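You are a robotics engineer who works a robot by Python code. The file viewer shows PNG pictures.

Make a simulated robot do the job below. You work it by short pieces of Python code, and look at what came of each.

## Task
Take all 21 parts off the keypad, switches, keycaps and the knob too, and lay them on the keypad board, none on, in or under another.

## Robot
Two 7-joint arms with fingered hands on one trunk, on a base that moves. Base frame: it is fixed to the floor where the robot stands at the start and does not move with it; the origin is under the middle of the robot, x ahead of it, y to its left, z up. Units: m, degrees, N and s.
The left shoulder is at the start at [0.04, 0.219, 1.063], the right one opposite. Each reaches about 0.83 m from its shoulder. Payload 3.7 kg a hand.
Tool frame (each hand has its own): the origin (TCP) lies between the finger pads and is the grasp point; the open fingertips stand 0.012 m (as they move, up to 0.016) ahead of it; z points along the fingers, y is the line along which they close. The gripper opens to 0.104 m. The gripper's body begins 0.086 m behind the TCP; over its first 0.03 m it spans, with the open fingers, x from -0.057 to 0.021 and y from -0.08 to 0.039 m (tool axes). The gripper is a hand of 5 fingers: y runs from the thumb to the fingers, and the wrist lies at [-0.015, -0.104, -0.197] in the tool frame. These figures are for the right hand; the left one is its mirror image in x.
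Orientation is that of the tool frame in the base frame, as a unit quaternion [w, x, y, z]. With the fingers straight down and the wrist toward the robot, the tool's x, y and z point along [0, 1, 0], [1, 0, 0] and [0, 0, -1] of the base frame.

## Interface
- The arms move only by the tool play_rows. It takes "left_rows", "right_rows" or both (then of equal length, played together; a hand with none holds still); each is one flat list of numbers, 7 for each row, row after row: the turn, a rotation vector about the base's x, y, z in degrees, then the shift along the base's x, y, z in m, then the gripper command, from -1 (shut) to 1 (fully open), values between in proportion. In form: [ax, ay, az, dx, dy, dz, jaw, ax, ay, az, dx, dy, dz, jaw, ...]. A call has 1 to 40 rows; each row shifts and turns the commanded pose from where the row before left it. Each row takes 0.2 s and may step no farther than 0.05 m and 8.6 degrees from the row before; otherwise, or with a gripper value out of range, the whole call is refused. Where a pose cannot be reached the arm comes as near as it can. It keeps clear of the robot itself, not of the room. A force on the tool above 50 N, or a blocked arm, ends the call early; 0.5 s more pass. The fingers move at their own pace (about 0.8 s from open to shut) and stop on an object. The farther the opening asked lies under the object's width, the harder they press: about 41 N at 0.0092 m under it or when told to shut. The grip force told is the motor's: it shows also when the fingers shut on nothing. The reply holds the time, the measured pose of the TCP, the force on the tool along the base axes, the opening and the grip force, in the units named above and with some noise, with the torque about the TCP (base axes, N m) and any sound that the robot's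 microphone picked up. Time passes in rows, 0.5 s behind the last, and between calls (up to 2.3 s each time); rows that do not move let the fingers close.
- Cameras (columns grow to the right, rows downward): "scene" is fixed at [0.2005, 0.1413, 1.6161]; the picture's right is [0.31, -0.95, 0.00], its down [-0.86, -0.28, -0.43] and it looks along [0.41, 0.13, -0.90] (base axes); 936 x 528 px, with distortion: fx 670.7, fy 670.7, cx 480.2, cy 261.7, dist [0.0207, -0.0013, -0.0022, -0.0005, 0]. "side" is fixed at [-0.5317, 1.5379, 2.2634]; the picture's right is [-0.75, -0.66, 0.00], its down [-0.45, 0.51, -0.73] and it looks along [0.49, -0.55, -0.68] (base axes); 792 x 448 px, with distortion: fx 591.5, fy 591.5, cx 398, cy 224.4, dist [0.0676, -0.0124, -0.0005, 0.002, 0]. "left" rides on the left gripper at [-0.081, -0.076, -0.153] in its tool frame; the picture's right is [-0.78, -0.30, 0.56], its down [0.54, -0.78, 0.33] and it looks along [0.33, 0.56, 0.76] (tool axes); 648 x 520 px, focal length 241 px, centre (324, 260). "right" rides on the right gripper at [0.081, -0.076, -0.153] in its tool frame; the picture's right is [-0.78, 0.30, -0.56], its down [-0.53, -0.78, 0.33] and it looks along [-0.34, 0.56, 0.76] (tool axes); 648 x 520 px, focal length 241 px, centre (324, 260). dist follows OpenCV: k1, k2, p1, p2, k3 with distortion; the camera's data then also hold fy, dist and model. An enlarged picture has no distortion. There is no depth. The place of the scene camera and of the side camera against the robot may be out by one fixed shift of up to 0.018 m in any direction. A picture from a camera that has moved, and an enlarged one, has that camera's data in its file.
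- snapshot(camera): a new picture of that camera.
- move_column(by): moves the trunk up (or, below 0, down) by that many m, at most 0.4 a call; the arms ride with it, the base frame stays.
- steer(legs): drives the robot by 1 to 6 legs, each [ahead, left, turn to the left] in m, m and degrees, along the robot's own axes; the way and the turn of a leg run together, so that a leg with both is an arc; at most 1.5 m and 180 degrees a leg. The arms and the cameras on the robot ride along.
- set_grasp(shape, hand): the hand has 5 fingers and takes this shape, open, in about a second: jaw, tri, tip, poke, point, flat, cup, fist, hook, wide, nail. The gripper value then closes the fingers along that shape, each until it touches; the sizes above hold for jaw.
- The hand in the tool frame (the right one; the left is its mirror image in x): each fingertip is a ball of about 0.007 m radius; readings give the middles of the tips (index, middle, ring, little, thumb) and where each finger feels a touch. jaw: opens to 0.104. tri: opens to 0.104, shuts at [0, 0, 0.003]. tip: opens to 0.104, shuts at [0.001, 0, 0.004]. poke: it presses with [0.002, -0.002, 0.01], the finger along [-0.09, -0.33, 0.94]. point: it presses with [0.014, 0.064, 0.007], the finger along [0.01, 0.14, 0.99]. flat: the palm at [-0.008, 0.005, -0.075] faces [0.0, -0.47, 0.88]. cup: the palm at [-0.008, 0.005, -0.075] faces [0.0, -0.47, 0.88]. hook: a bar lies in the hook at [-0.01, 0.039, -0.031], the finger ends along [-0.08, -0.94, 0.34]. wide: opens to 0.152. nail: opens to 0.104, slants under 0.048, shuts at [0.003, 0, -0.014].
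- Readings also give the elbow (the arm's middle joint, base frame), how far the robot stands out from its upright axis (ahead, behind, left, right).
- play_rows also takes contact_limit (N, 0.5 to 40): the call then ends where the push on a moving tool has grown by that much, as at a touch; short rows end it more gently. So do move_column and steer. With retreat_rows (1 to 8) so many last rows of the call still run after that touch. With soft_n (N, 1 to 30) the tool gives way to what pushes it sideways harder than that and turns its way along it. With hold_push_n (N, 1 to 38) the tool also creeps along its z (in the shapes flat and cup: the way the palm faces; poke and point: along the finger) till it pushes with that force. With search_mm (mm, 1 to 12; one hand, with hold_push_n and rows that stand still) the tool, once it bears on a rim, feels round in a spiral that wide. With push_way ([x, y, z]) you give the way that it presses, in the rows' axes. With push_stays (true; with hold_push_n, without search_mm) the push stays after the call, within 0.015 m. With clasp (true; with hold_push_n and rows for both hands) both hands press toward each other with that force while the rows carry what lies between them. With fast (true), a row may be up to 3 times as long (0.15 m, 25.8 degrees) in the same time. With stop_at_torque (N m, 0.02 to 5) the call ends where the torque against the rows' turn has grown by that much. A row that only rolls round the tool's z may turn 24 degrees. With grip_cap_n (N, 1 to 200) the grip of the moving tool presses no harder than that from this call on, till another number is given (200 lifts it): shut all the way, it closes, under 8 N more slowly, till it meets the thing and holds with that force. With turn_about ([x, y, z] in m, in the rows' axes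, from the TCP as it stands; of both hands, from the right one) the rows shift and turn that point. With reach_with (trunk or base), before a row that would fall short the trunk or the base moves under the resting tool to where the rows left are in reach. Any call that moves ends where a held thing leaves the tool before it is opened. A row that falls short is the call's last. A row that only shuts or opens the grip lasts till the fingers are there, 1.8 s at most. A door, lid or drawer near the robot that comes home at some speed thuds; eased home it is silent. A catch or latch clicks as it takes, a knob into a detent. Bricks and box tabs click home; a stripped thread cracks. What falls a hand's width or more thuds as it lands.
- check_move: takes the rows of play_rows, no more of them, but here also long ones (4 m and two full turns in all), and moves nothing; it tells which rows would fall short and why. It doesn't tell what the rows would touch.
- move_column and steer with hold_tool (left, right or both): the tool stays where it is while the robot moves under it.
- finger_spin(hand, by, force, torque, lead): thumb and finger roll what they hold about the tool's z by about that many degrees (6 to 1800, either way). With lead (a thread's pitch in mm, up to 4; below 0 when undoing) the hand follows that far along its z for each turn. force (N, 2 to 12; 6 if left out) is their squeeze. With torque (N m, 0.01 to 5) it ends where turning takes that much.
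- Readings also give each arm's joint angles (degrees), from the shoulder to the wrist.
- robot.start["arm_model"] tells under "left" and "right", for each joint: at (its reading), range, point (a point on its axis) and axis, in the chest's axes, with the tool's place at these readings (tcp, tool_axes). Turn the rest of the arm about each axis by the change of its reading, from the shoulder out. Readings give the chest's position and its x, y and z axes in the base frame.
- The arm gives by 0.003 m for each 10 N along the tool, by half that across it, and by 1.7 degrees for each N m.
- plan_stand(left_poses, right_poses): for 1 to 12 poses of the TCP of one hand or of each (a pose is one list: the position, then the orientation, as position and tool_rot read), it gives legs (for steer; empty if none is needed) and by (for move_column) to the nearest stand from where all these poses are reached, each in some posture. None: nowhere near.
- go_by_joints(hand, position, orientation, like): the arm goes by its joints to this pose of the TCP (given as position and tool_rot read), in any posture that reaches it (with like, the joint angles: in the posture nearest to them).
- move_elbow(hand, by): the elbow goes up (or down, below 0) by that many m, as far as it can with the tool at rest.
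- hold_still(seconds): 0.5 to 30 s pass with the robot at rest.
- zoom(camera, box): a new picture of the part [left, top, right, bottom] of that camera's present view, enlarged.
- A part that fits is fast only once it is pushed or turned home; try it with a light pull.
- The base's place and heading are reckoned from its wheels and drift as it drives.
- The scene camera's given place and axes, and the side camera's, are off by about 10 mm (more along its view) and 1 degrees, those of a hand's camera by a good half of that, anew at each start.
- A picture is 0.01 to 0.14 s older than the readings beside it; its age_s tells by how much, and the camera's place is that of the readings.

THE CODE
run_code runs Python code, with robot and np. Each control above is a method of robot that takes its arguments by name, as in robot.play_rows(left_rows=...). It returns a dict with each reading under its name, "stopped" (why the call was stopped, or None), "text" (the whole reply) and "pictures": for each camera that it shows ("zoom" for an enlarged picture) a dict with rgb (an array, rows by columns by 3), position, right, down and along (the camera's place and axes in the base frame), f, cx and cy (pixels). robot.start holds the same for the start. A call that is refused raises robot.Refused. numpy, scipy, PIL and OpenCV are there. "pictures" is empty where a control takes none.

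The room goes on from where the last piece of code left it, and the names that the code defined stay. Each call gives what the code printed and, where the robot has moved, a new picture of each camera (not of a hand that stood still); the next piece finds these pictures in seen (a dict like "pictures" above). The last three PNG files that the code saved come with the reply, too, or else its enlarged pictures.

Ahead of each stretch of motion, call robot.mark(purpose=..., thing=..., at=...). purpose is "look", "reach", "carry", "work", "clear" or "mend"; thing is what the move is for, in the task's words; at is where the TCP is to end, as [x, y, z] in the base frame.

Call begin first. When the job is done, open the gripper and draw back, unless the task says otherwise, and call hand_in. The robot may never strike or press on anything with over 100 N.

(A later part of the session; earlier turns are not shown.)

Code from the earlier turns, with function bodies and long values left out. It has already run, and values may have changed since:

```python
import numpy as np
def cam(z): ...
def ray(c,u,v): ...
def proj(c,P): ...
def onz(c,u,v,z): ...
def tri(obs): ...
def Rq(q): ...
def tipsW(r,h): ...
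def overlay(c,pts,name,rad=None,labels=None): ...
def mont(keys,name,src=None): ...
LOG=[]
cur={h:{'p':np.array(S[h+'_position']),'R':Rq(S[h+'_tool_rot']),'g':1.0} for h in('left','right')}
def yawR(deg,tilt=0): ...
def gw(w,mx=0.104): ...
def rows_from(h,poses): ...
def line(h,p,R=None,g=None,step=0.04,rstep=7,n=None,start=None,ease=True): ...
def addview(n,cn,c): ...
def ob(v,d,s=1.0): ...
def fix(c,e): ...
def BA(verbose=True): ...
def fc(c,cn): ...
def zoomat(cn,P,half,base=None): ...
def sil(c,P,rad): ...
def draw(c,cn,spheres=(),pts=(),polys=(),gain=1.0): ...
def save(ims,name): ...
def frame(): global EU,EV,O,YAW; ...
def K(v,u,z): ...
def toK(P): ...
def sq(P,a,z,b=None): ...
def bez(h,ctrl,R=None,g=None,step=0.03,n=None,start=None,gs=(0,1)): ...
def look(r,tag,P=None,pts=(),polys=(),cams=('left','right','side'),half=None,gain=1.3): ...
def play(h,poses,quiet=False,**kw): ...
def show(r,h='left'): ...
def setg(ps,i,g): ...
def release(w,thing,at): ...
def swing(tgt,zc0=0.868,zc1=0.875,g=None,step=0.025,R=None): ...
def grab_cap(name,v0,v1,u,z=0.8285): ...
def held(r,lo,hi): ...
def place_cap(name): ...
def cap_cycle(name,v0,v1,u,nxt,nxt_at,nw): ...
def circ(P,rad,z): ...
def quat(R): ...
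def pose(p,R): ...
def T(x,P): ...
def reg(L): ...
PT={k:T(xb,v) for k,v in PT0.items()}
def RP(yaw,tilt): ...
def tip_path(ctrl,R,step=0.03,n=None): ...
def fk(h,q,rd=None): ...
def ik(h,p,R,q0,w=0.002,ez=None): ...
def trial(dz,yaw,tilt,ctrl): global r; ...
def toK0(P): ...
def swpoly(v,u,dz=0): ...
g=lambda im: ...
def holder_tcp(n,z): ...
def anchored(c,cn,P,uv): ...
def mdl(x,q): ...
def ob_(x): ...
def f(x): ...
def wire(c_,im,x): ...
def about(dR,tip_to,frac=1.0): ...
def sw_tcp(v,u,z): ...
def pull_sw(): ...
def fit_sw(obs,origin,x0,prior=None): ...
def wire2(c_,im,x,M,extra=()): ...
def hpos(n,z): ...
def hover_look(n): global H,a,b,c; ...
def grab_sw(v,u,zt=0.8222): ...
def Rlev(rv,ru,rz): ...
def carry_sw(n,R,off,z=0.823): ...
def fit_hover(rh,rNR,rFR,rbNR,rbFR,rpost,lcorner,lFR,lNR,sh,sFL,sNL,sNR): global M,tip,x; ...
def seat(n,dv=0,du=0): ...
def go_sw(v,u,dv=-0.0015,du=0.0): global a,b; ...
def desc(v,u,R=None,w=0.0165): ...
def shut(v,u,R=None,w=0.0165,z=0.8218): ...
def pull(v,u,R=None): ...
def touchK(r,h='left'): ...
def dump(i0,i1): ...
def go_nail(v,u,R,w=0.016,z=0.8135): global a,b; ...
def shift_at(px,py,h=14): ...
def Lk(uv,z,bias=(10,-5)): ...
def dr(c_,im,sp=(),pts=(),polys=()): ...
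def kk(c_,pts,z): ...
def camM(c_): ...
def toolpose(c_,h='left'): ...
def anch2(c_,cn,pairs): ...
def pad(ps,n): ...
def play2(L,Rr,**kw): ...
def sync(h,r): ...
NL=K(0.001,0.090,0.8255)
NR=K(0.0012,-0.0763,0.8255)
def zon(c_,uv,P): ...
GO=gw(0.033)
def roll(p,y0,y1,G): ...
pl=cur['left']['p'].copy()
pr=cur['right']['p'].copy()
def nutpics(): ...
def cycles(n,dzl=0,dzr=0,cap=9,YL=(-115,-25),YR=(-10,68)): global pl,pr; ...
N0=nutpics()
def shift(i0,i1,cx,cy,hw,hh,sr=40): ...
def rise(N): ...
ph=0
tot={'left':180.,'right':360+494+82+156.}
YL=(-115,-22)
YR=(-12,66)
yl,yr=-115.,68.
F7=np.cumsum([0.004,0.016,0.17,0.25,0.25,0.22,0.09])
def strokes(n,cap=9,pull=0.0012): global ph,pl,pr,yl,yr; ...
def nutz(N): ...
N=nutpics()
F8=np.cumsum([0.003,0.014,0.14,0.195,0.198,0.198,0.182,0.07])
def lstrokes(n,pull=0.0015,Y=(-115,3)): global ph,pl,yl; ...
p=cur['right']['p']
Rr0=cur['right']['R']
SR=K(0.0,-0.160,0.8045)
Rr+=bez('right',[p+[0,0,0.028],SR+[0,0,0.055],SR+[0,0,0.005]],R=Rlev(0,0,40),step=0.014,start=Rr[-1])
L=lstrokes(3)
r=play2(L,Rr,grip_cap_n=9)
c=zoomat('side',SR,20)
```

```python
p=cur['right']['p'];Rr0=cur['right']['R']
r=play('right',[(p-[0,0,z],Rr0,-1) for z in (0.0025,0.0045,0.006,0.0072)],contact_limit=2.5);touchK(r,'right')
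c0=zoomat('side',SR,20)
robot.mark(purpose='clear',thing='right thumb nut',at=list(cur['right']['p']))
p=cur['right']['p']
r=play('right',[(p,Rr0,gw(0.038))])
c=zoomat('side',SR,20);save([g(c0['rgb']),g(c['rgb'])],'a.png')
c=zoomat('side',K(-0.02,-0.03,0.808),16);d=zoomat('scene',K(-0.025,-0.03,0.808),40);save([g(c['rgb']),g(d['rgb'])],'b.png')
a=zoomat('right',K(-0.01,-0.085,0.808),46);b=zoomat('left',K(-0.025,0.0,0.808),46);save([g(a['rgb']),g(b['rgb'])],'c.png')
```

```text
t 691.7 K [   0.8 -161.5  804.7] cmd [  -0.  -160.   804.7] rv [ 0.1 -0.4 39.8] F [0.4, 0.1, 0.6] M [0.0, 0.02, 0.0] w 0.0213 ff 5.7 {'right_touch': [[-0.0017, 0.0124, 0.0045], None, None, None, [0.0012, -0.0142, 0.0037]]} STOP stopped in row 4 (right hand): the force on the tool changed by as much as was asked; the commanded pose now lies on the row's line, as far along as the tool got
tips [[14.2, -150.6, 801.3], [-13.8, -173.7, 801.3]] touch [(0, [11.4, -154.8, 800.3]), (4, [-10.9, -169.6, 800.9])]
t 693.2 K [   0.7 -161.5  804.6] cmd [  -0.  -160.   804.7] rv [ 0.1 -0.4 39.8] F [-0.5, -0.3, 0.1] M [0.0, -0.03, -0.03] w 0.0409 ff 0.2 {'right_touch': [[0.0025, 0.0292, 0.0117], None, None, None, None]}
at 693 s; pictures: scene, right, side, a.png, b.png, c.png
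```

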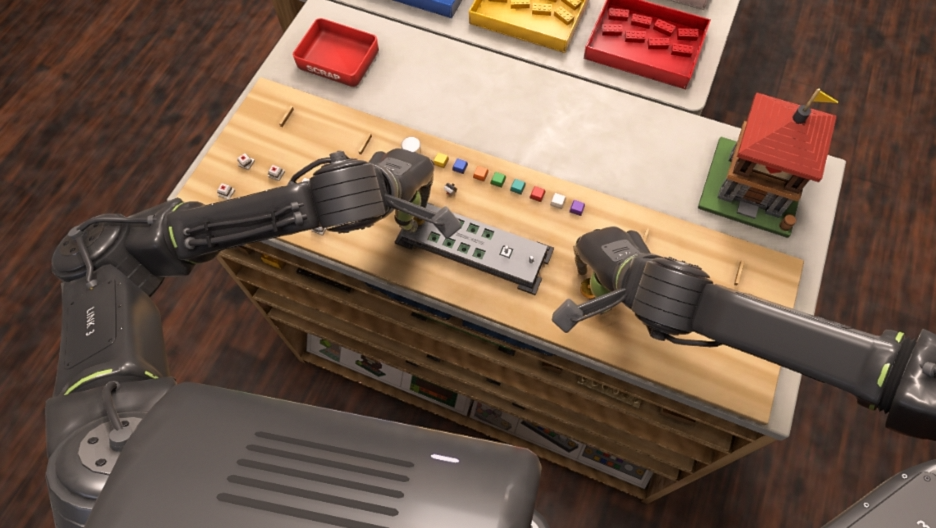

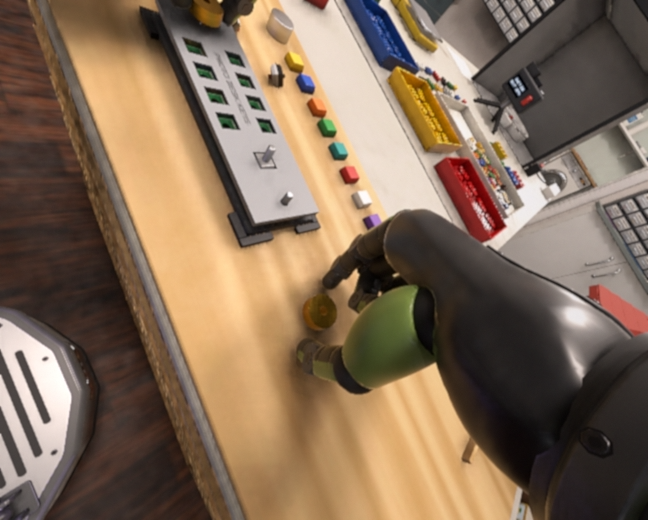

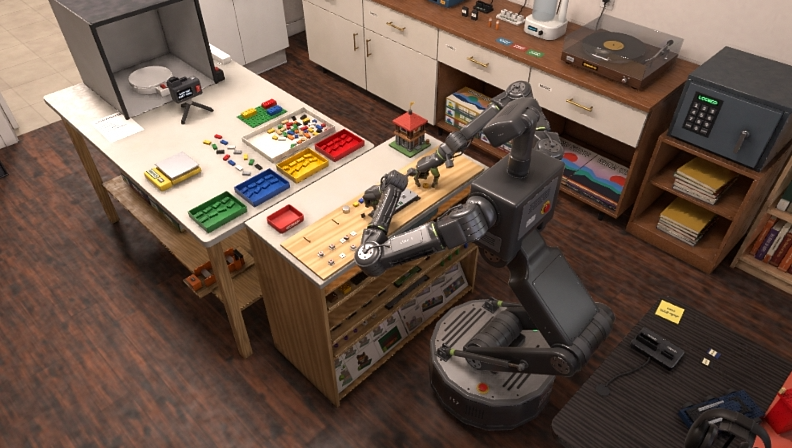

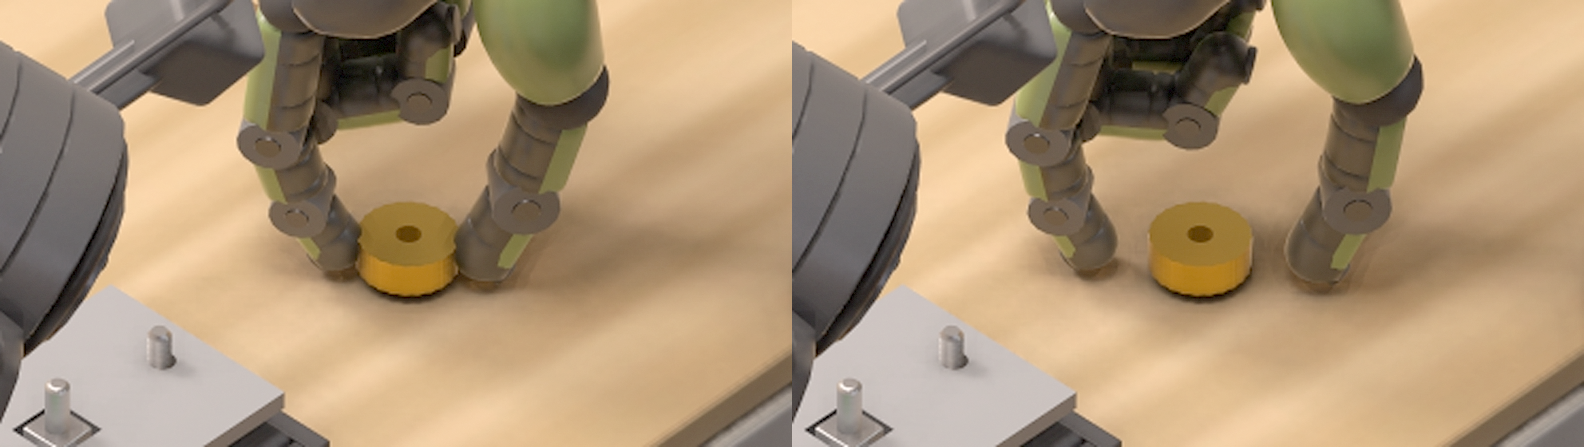

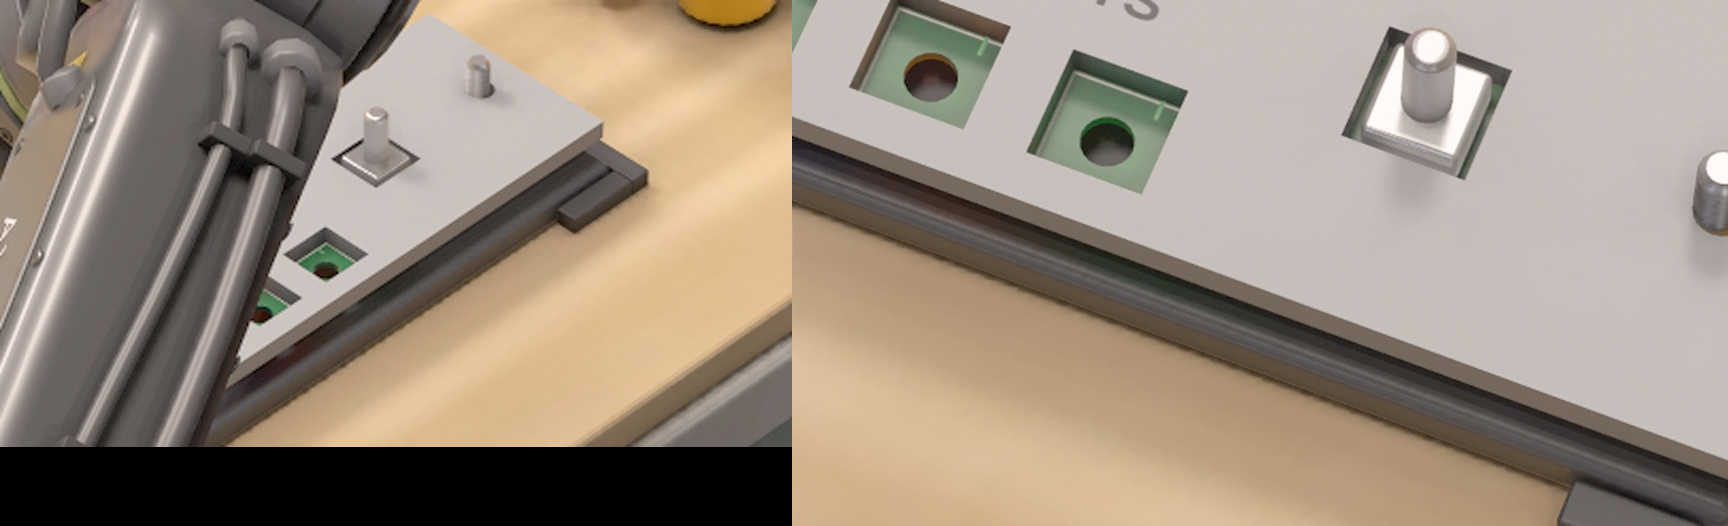

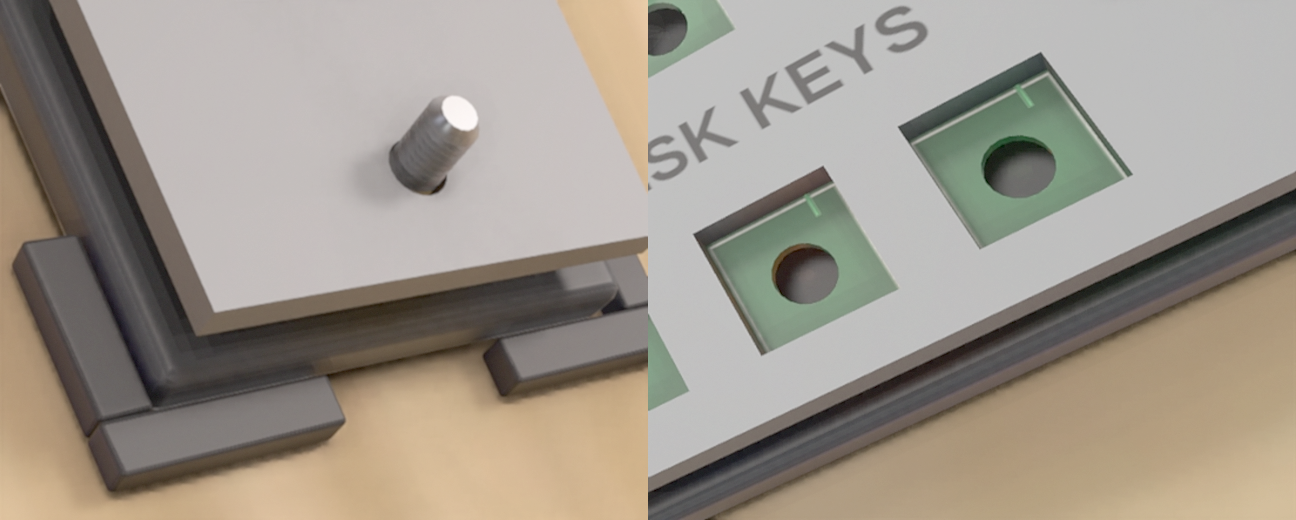

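```python
p=cur['right']['p'];G=cur['right']['g']
Rr=[(p+[0,0,z],Rr0,G) for z in (0.004,0.012)]
Rr+=bez('right',[p+[0,0,0.05],K(0.0,-0.125,0.868)],R=Rlev(0,0,20),n=7,start=Rr[-1])
L=lstrokes(4)
robot.mark(purpose='work',thing='left thumb nut',at=list(pl))
r=play2(L,Rr,grip_cap_n=9);touchK(r,'left');print(tot['left']/360)
a=zoomat('right',NL,30);save([g(a['rgb'])],'a.png')
```

```text
t 700.3 K [  1.4  90.4 830.6] cmd [  0.8  90.6 830.6] rv [-0.  -0.3  2.8] F [0.0, 0.6, -0.8] M [0.0, -0.05, 0.01] w 0.019 ff 8.7 {'left_touch': [[-0.0005, 0.0101, 0.0039], None, None, None, [0.0001, -0.0125, 0.0032]]} 
t 700.3 K [   0.7 -126.6  869.2] cmd [  -0. -125.  868.] rv [-0.2  0.  19.8] F [0.4, 0.0, 0.1] M [-0.04, 0.02, 0.01] w 0.0393 ff 0.0 {} 
tips [[17.7, 91.6, 826.5], [-18.8, 89.1, 827.9]] touch [(0, [11.6, 90.4, 826.8]), (4, [-11.0, 89.9, 827.3])]
4.911111111111111
at 700 s; pictures: scene, right, side, a.png
```

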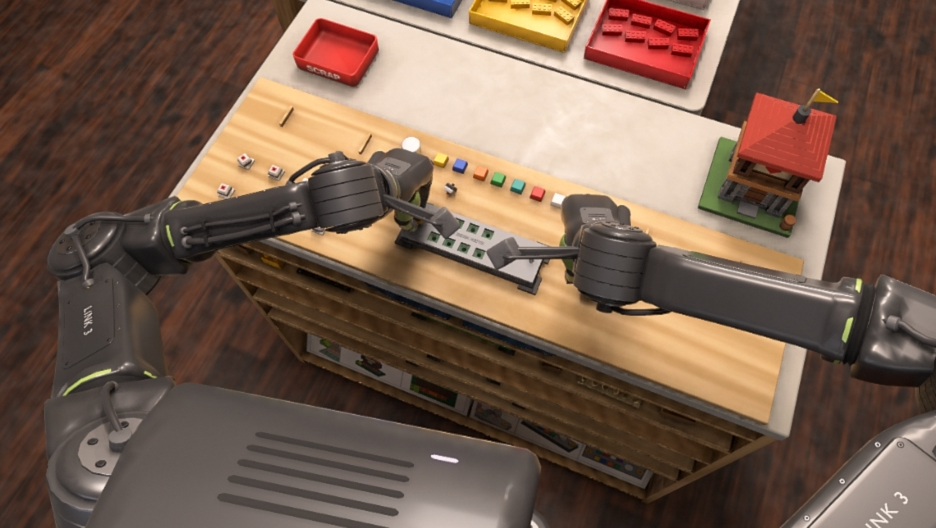

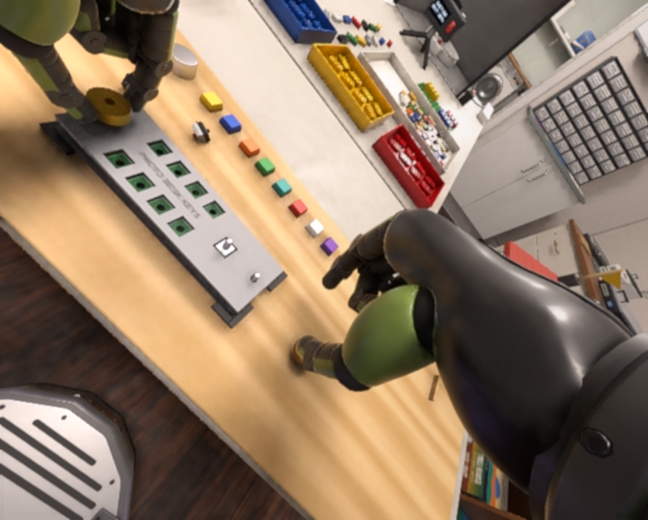

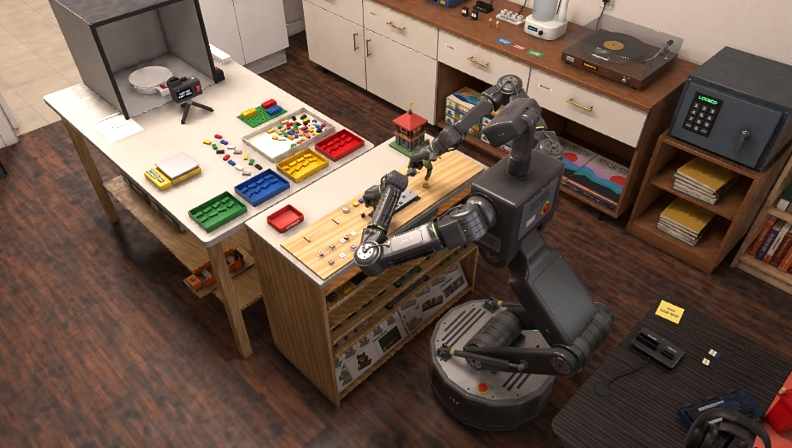

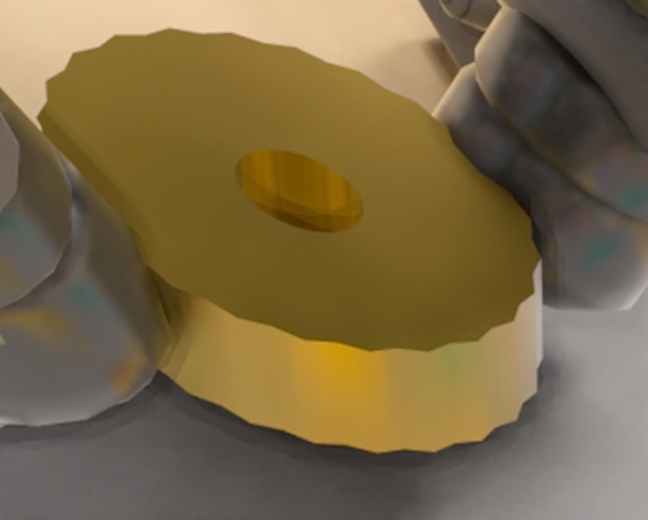

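```python
p=cur['left']['p'];Rl0=cur['left']['R']
robot.mark(purpose='work',thing='left thumb nut',at=list(p+[0,0,0.008]))
r=play('left',[(p+[0,0,z],Rl0,-1) for z in (0.0015,0.0035,0.006)],contact_limit=2.2);touchK(r)
a=zoomat('right',NL,36);save([g(a['rgb'])],'a.png')
```

```text
t 701.2 K [ -0.1  89.1 835.6] cmd [  0.8  90.6 836.6] rv [ 0.1 -0.2  2.8] F [0.1, 0.2, 0.2] M [0.01, 0.02, 0.01] w 0.019 ff 9.0 {'left_touch': [[-0.0001, 0.0113, 0.0039], None, None, None, [-0.0001, -0.0125, 0.0029]]} 
tips [[16.2, 90.3, 831.5], [-20.3, 87.8, 832.9]] touch [(0, [11.2, 89.5, 831.7]), (4, [-12.6, 88.4, 832.6])]
at 701 s; pictures: scene, left, side, a.png
```

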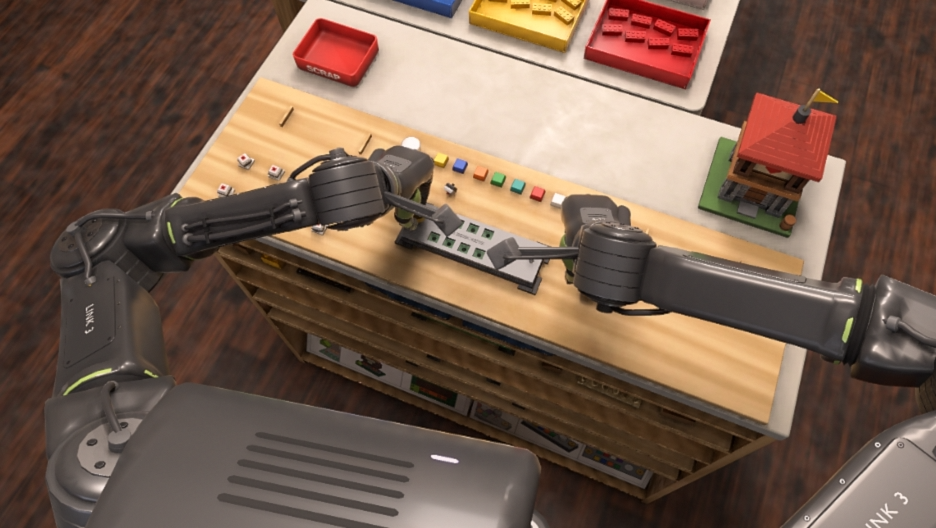

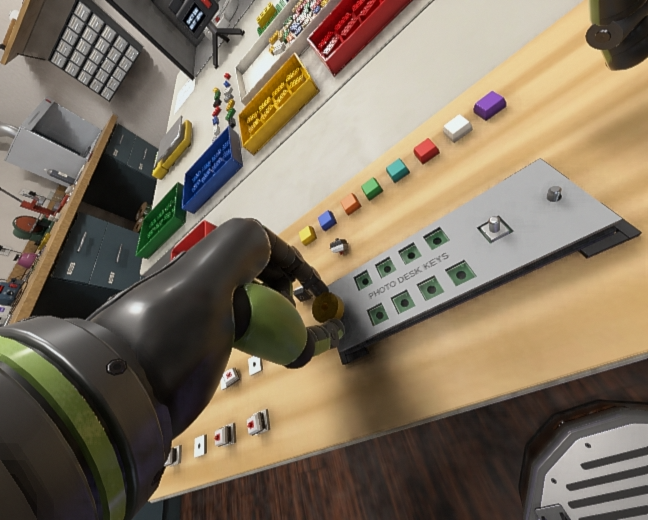

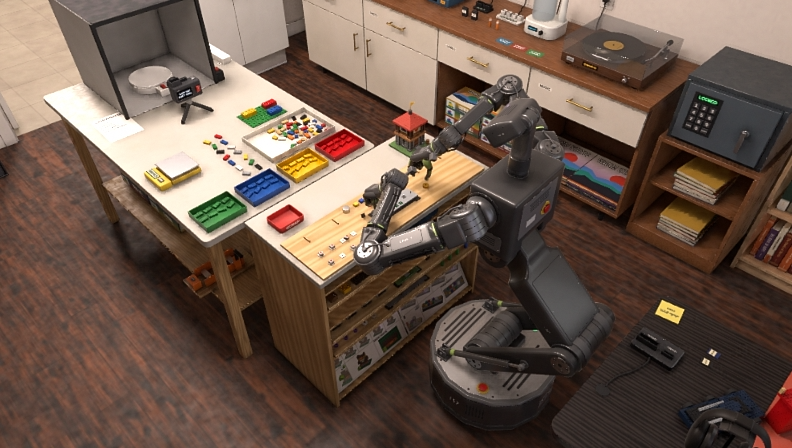

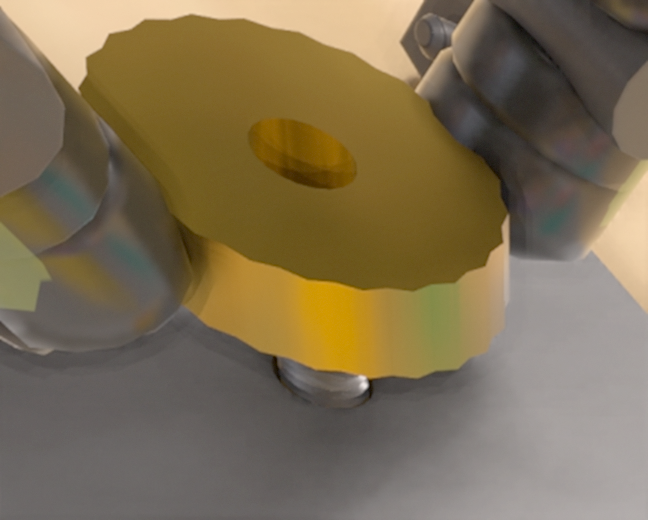

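```python
d=zoomat('scene',K(0.15,-0.30,0.85),130);c=zoomat('side',K(0.15,-0.30,0.87),50)
save([g(d['rgb'])],'a.png');save([g(c['rgb'])],'b.png')
```

```text
at 701 s; pictures: a.png, b.png
```

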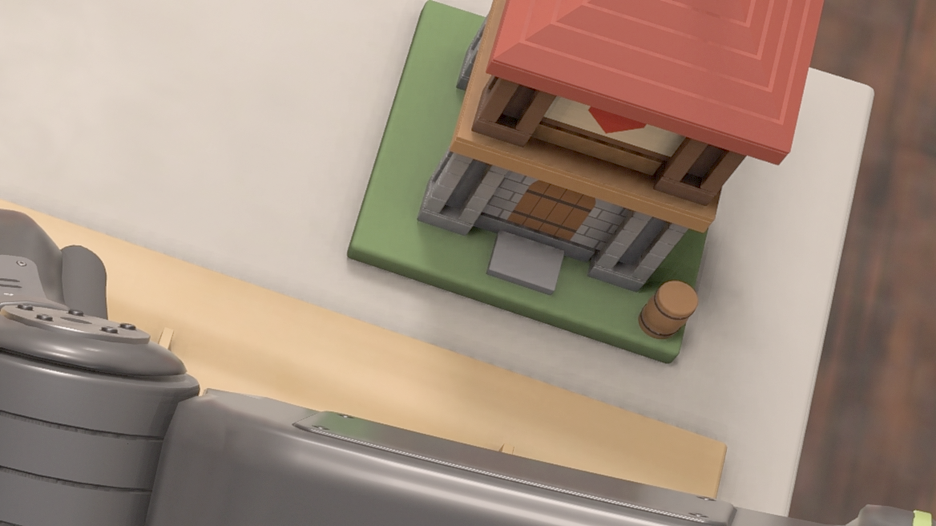

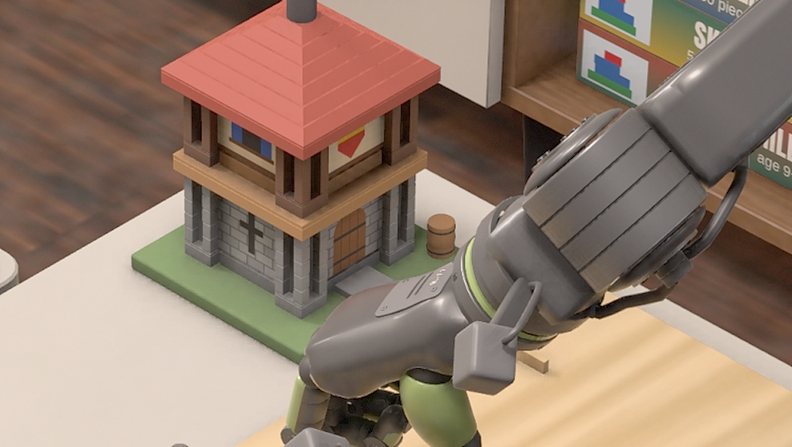

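```python
cd=fc(d,'scene');cc=fc(c,'side')
for nm,p1,p2 in [('roof near-left',(491,63),(303,149)),('roof near-right',(789,152),(440,69)),('balcony near-left',(456,138),(303,226))]:
    Pq,e=tri([(cd,p1),(cc,p2)]);print(nm,np.round(toK(Pq)*1000),np.round(np.array(e)*1000,1))
kk(cd,[(350,250),(678,355)],0.79)
kk(cd,[(168,330),(507,446)],0.8006)
kk(cd,[(726,444)],0.793)
print({k:np.round(toK(v)*1000,1) for k,v in PT.items() if k[0]=='R'})
```

```text
roof near-left [ 195. -277.  907.] [0.9 0.9]
roof near-right [ 197. -381.  907.] [0.3 0.3]
balcony near-left [ 199. -281.  857.] [0.5 0.5]
[[181.9, -264.0], [183.6, -393.1]] mean [ 182.8 -328.5  790. ]
[[113.0, -206.8], [112.9, -338.3]] mean [ 113.  -272.6  800.6]
[[149.9, -416.4]] mean [ 149.9 -416.4  793. ]
{'R1f': array([113. , 346. , 800.6]), 'R1n': array([ 78.7, 345.9, 800.6]), 'R2f': array([112.8, 213.2, 800.5]), 'R2n': array([ 78.1, 213.6, 800.6]), 'R3f': array([ 113.1, -214.5,  800.6]), 'R3n': array([  77.8, -214.6,  800.6]), 'R4f': array([ 112.8, -345.8,  800.6]), 'R4n': array([  78.3, -346. ,  800.6])}
at 701 s; pictures: none, as the robot has not moved
```

```python
PC=K(0.0011,0.006,0.8145)
robot.mark(purpose='reach',thing='top plate',at=list(PC))
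r=robot.set_grasp(shape='tri',hand='right');LOG.append(r);cur['right']['g']=1.0;show(r,'right')
print(np.round(np.array(r['right_fingertips'])*1000,1))
p=cur['left']['p'];SL=K(-0.018,0.160,0.8045)
L=[(p+[0,0,0.006],Rl0,-1)]
L+=bez('left',[p+[0,0,0.022],SL+[0,0,0.055],SL+[0,0,0.005]],R=Rlev(0,0,-42),n=9,start=L[-1])
R0=Rlev(0,0,0)
Rr=[(cur['right']['p'],cur['right']['R'],1.0)]
Rr+=bez('right',[PC+[0,0,0.058],PC+[0,0,0.024]],R=R0,g=gw(0.074),n=9)
print(np.round([toK(q[0])*1000 for q in L],0).tolist());print(np.round([toK(q[0])*1000 for q in Rr],0).tolist())
robot.mark(purpose='carry',thing='left thumb nut',at=list(SL))
r=play2(L,Rr);touchK(r,'left');print(np.round(toK(tipsW(r,'right').T).T*1000,1) if False else [np.round(toK(q)*1000,1).tolist() for q in tipsW(r,'right')])
```

```text
t 702.1 K [   0.7 -126.8  869. ] cmd [  -0. -125.  868.] rv [-0.2  0.  19.8] F [-0.2, 0.1, -0.2] M [0.02, -0.01, 0.02] w 0.1003 ff 0.0 {} 
[[  7.6  56.3   3.3]
 [ -8.7  54.2   4.1]
 [-24.6  -6.1 -56. ]
 [-35.8  -7.6 -62.3]
 [  0.  -58.9   2.2]]
[[1.0, 91.0, 843.0], [-0.0, 94.0, 848.0], [-3.0, 104.0, 852.0], [-6.0, 115.0, 852.0], [-9.0, 128.0, 850.0], [-13.0, 140.0, 845.0], [-15.0, 150.0, 837.0], [-17.0, 157.0, 826.0], [-18.0, 159.0, 817.0], [-18.0, 160.0, 810.0]]
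[[-0.0, -125.0, 868.0], [0.0, -115.0, 868.0], [0.0, -100.0, 869.0], [0.0, -83.0, 868.0], [1.0, -64.0, 868.0], [1.0, -44.0, 866.0], [1.0, -25.0, 862.0], [1.0, -9.0, 857.0], [1.0, 3.0, 848.0], [1.0, 6.0, 838.0]]
t 705.3 K [-17.6 158.5 809. ] cmd [-18.  160.  809.5] rv [ -0.2   0.  -42.2] F [0.4, -0.5, -0.9] M [-0.01, 0.02, 0.0] w 0.019 ff 9.5 {'left_touch': [[0.0003, 0.0102, 0.004], None, None, None, [0.0004, -0.0134, 0.0029]]} 
t 705.3 K [  2.    5.4 838.9] cmd [  1.1   6.  838.5] rv [-0.3 -0.2 -0.3] F [-0.4, 1.0, -0.4] M [-0.01, 0.01, 0.0] w 0.0766 ff 0.0 {} 
tips [[-5.2, 147.9, 804.8], [-32.8, 171.9, 806.4]] touch [(0, [-9.8, 151.9, 805.0]), (4, [-27.2, 167.8, 806.1])]
[[45.3, 14.0, 835.5], [45.9, -3.5, 834.8], [-6.1, -19.0, 893.7], [-6.4, -30.5, 900.4], [-42.5, 5.4, 835.8]]
at 705 s; pictures: scene, right, left, side
```

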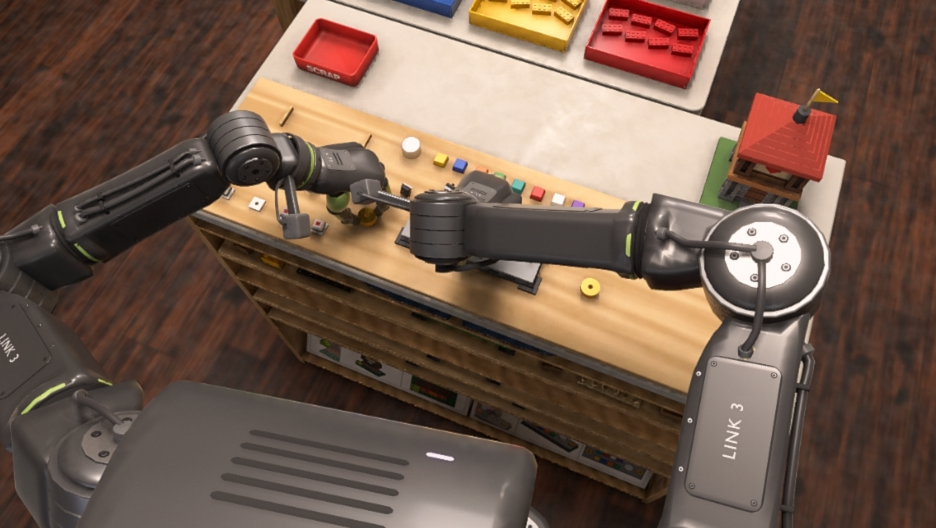

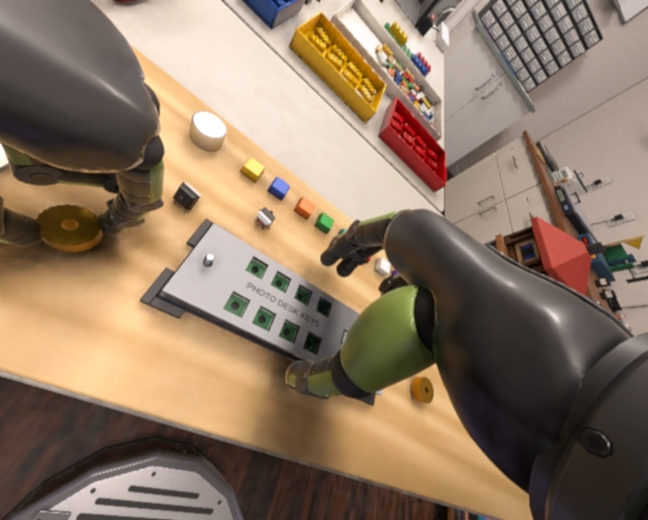

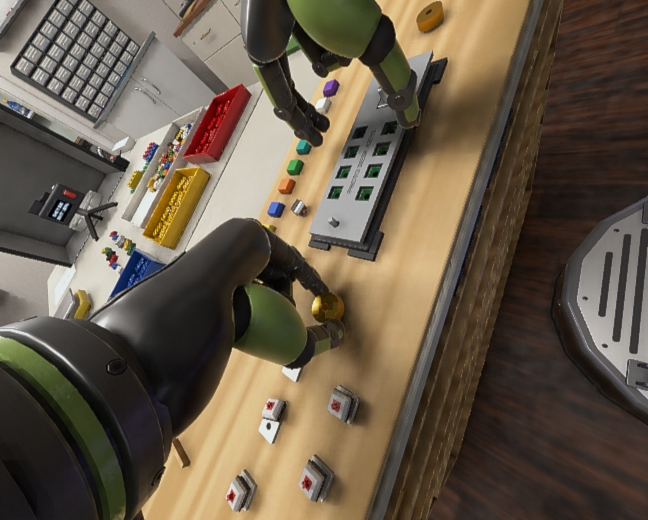

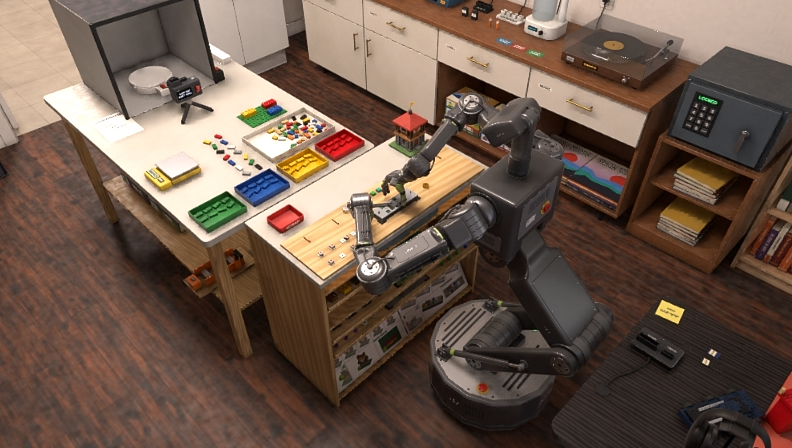

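```python
p=cur['left']['p'];Rl0=cur['left']['R'];G=cur['right']['g']
L=[(p-[0,0,z],Rl0,-1) for z in (0.0005,0.0012,0.002,0.003,0.004,0.005,0.0062,0.007)]
Rr=[(PC+[0,0,z],R0,G) for z in (0.019,0.014,0.009,0.0045,0.001,0,0,0)]
robot.mark(purpose='carry',thing='left thumb nut',at=list(SL))
r=play2(L,Rr,contact_limit=2.5);touchK(r,'left');print([np.round(toK(q)*1000,1).tolist() for q in tipsW(r,'right')])
b=zoomat('left',PC,60);c=zoomat('side',K(0,0.08,0.81),32)
save([g(b['rgb']),g(c['rgb'])],'a.png')
```

```text
t 707.5 K [-16.8 158.9 804.7] cmd [-16.8 158.9 804.7] rv [ -0.2  -0.2 -42.2] F [0.8, -0.6, 1.3] M [-0.03, -0.01, 0.02] w 0.0196 ff 8.8 {'left_touch': [[-0.0013, 0.0121, 0.0036], None, None, None, [-0.001, -0.0136, 0.0028]]} STOP stopped in row 8 (left hand): the force on the tool changed by as much as was asked; the commanded pose now lies on the row's line, as far along as the tool got
t 707.5 K [  1.1   4.7 814.4] cmd [  1.1   4.7 814.4] rv [-0.3 -0.2 -0.3] F [0.6, -0.8, 0.0] M [0.02, -0.01, 0.01] w 0.0766 ff 0.0 {} STOP stopped in row 8 (left hand): the force on the tool changed by as much as was asked; the commanded pose now lies on the row's line, as far along as the tool got
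tips [[-5.5, 149.2, 801.3], [-32.0, 172.3, 802.0]] touch [(0, [-8.7, 149.8, 801.1]), (4, [-27.5, 167.3, 801.9])]
[[44.3, 13.3, 811.0], [44.9, -4.2, 810.3], [-7.0, -19.7, 869.2], [-7.3, -31.2, 875.9], [-43.4, 4.8, 811.3]]
at 707 s; pictures: scene, right, left, side, a.png
```

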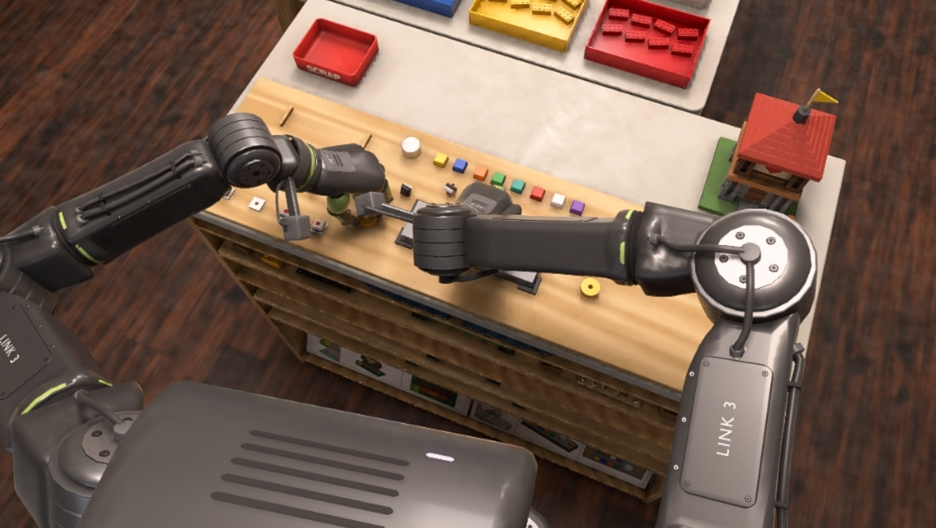

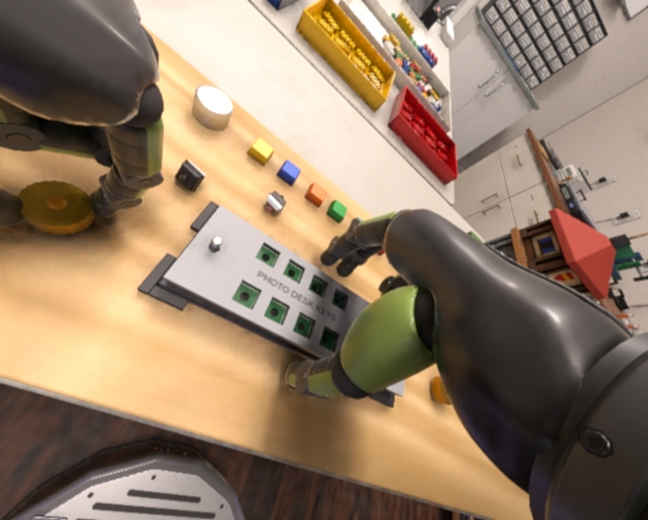

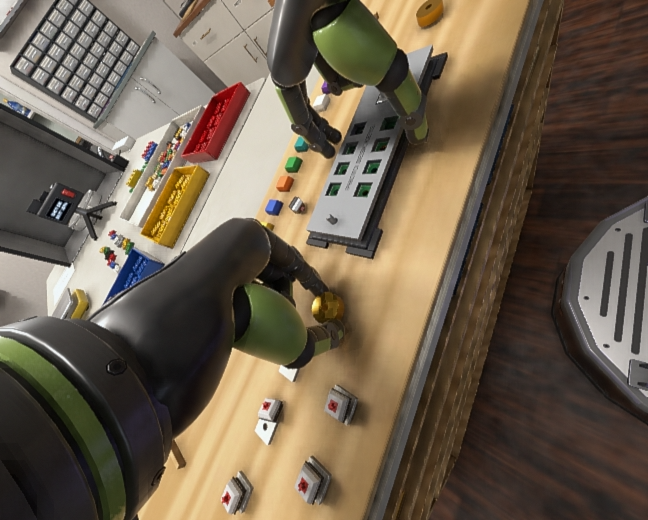

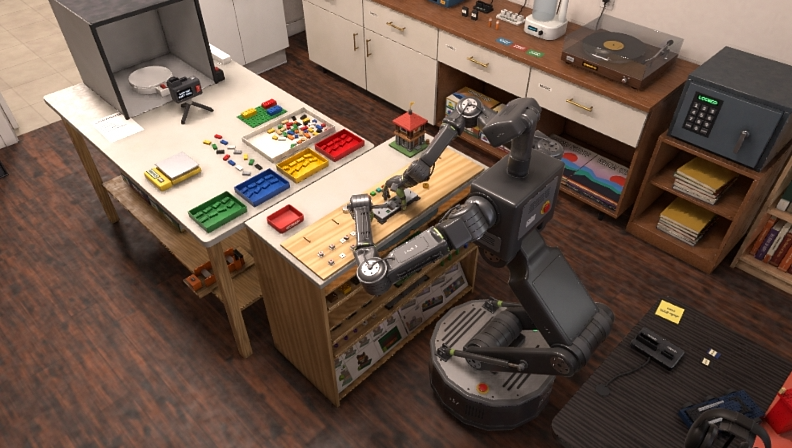

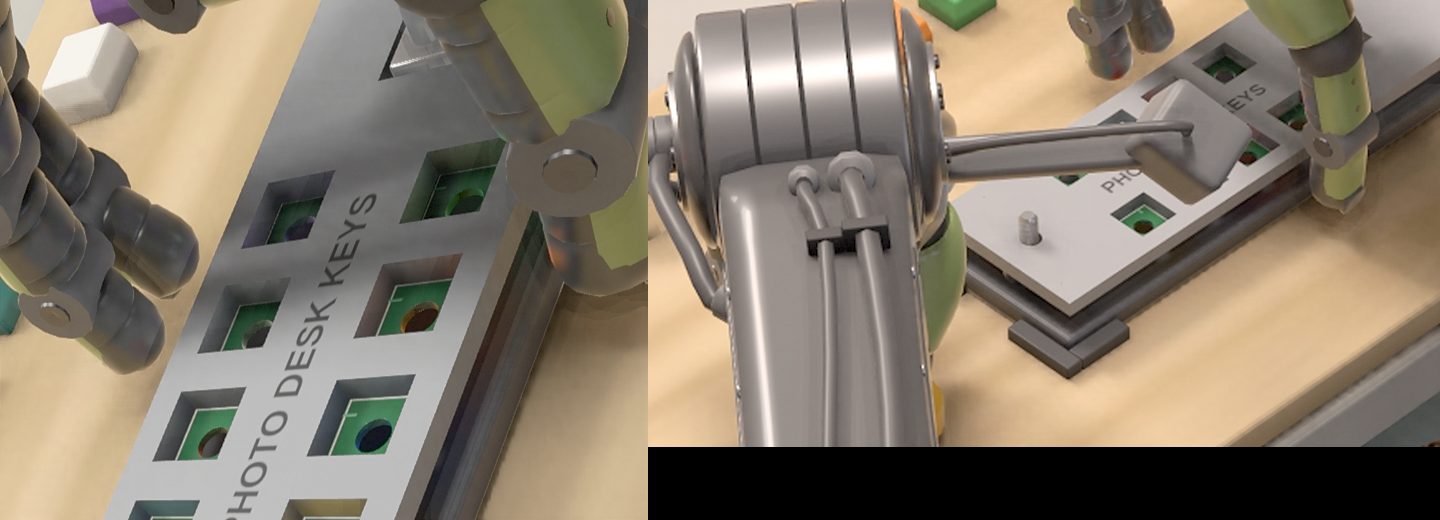

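```python
cur['right']={'p':PC.copy(),'R':R0,'g':G};cur['left']={'p':np.array([SL[0],SL[1],cur['left']['p'][2]]),'R':Rl0,'g':-1}
p=cur['left']['p']
robot.mark(purpose='reach',thing='top plate',at=list(PC))
r=play2([(p,Rl0,gw(0.037))],[(PC,R0,-1)],grip_cap_n=12);touchK(r,'right');print([np.round(toK(q)*1000,1).tolist() for q in tipsW(r,'right')])
b=zoomat('left',PC,60);c=zoomat('side',K(0,0.01,0.81),20)
save([g(b['rgb']),g(c['rgb'])],'a.png')
```

```text
t 709.5 K [-16.7 158.6 804.5] cmd [-18.  160.  804.7] rv [ -0.2  -0.2 -42.2] F [-0.7, -0.4, -0.5] M [0.04, 0.01, -0.03] w 0.0389 ff 0.1 {} 
t 709.5 K [  1.6   4.6 814.4] cmd [  1.1   6.  814.5] rv [-0.3 -0.3 -0.3] F [0.2, -0.9, 0.6] M [-0.02, -0.03, -0.04] w 0.0496 ff 12.7 {'right_touch': [[0.0094, 0.0275, 0.0044], [-0.009, 0.0279, 0.0036], None, None, [-0.0009, -0.0298, 0.0025]]} 
tips [[32.5, 12.5, 810.6], [-32.3, 4.1, 810.8]] touch [(0, [29.2, 13.8, 810.1]), (1, [29.5, -4.6, 811.0]), (4, [-28.2, 3.8, 811.7])]
[[32.5, 12.5, 810.6], [33.4, -3.2, 811.0], [-5.5, -19.6, 875.0], [-6.3, -31.5, 881.1], [-32.3, 4.1, 810.8]]
at 710 s; pictures: scene, right, left, side, a.png
```

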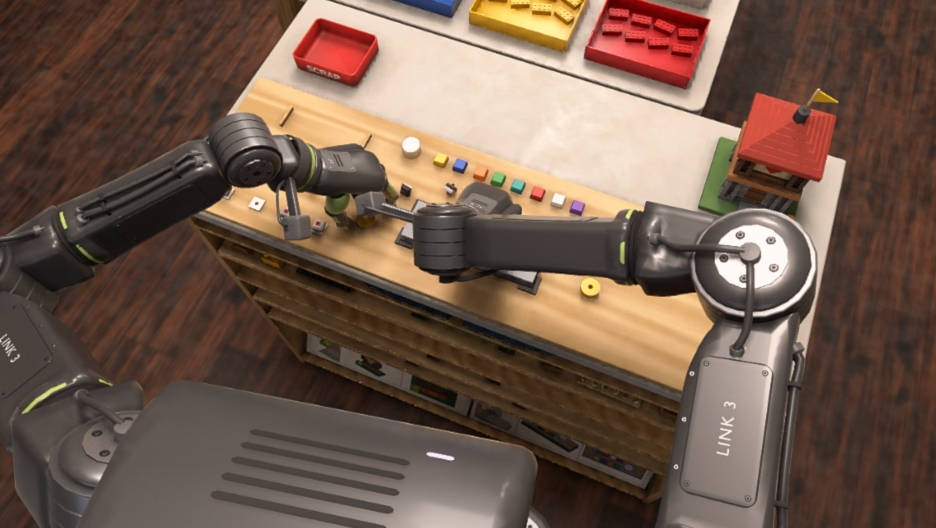

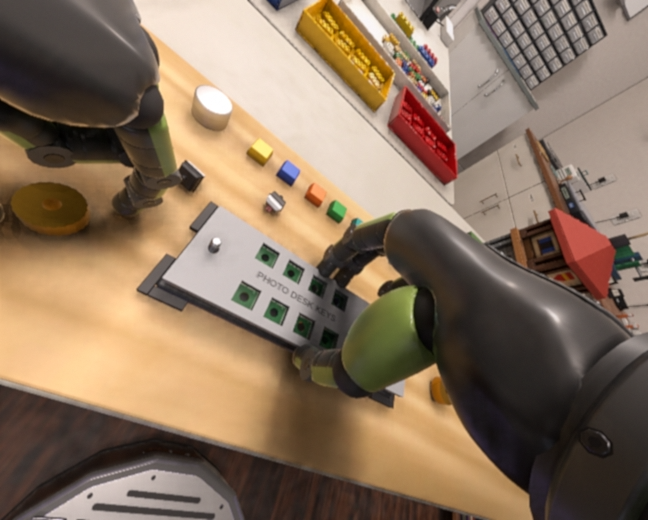

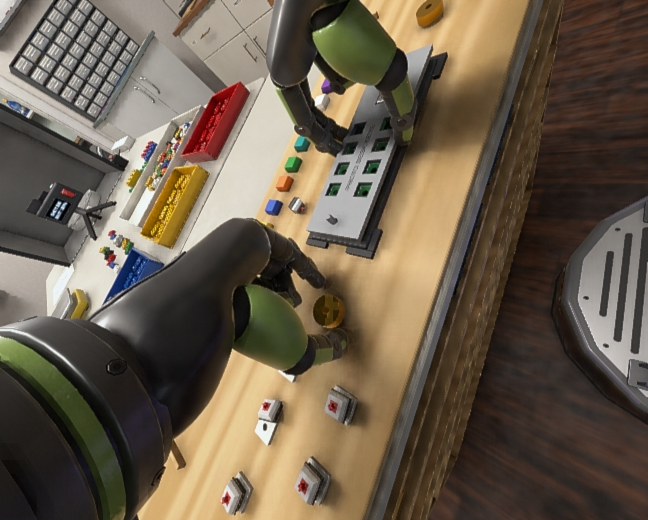

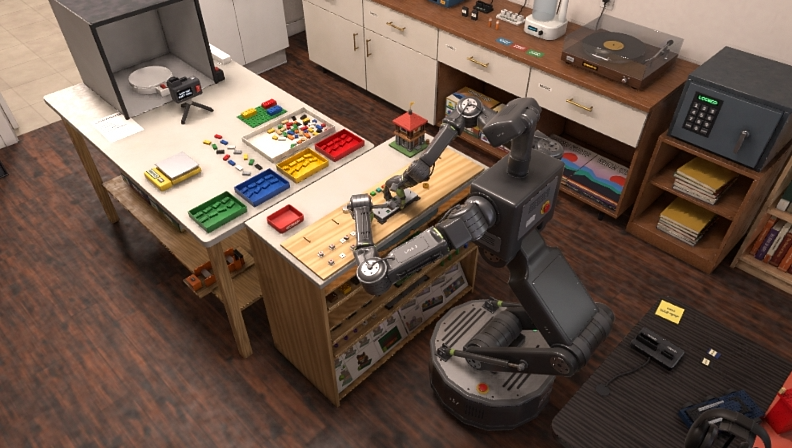

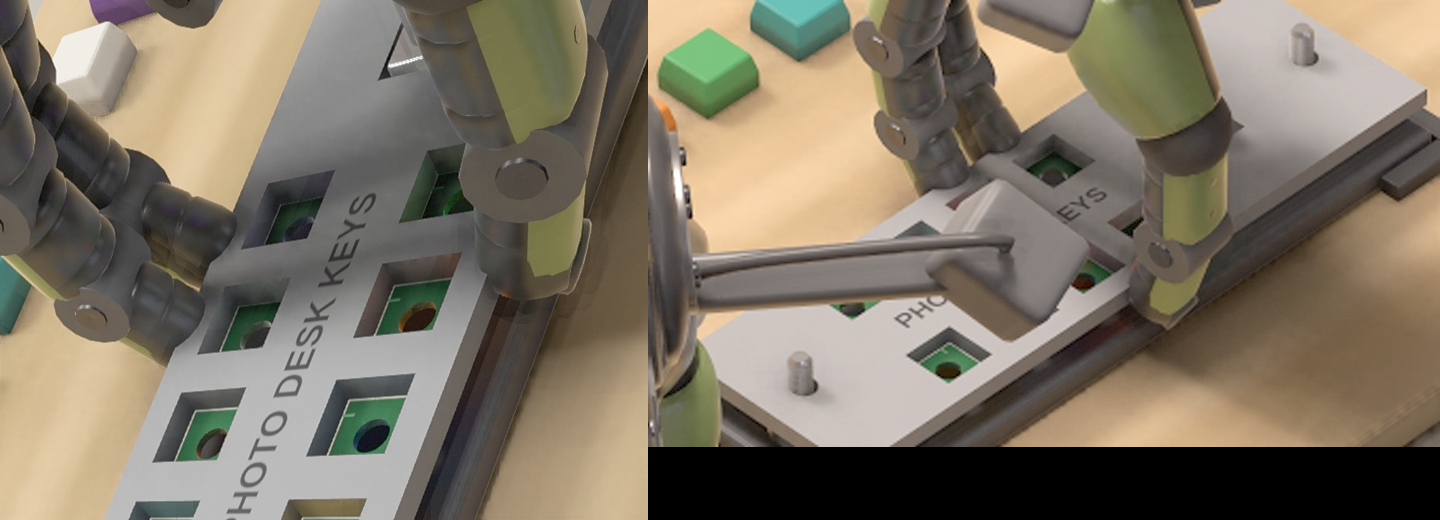

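```python
zs=(0.002,0.005,0.009,0.013,0.018,0.023,0.027)
Gl=cur['left']['g']
L=[(p+[0,0,z],Rl0,Gl) for z in zs];Rr=[(PC+[0,0,z],R0,-1) for z in zs]
robot.mark(purpose='carry',thing='top plate',at=list(PC+[0,0,0.027]))
r=play2(L,Rr,contact_limit=5);touchK(r,'right')
b=zoomat('left',PC+[0,0,0.01],130);c=zoomat('side',K(0,0.01,0.82),36)
save([g(b['rgb']),g(c['rgb'])],'a.png')
```

```text
t 711.5 K [-16.7 158.5 831.4] cmd [-18.  160.  831.7] rv [ -0.2  -0.2 -42.2] F [0.6, -0.4, -0.2] M [0.01, 0.02, 0.01] w 0.0389 ff 0.0 {} 
t 711.5 K [  2.    3.9 842.2] cmd [  1.1   6.  841.5] rv [-0.3 -0.2 -0.3] F [-0.4, -0.1, -0.4] M [0.01, 0.02, -0.01] w 0.0492 ff 11.8 {'right_touch': [[0.0085, 0.0279, 0.0043], [-0.0088, 0.0276, 0.0031], None, None, [0.0011, -0.0301, 0.0021]]} 
tips [[33.0, 11.8, 838.3], [-32.3, 5.2, 838.8]] touch [(0, [30.0, 12.2, 837.9]), (1, [29.6, -5.1, 839.2]), (4, [-28.1, 5.2, 840.0])]
at 711 s; pictures: scene, right, left, side, a.png
```

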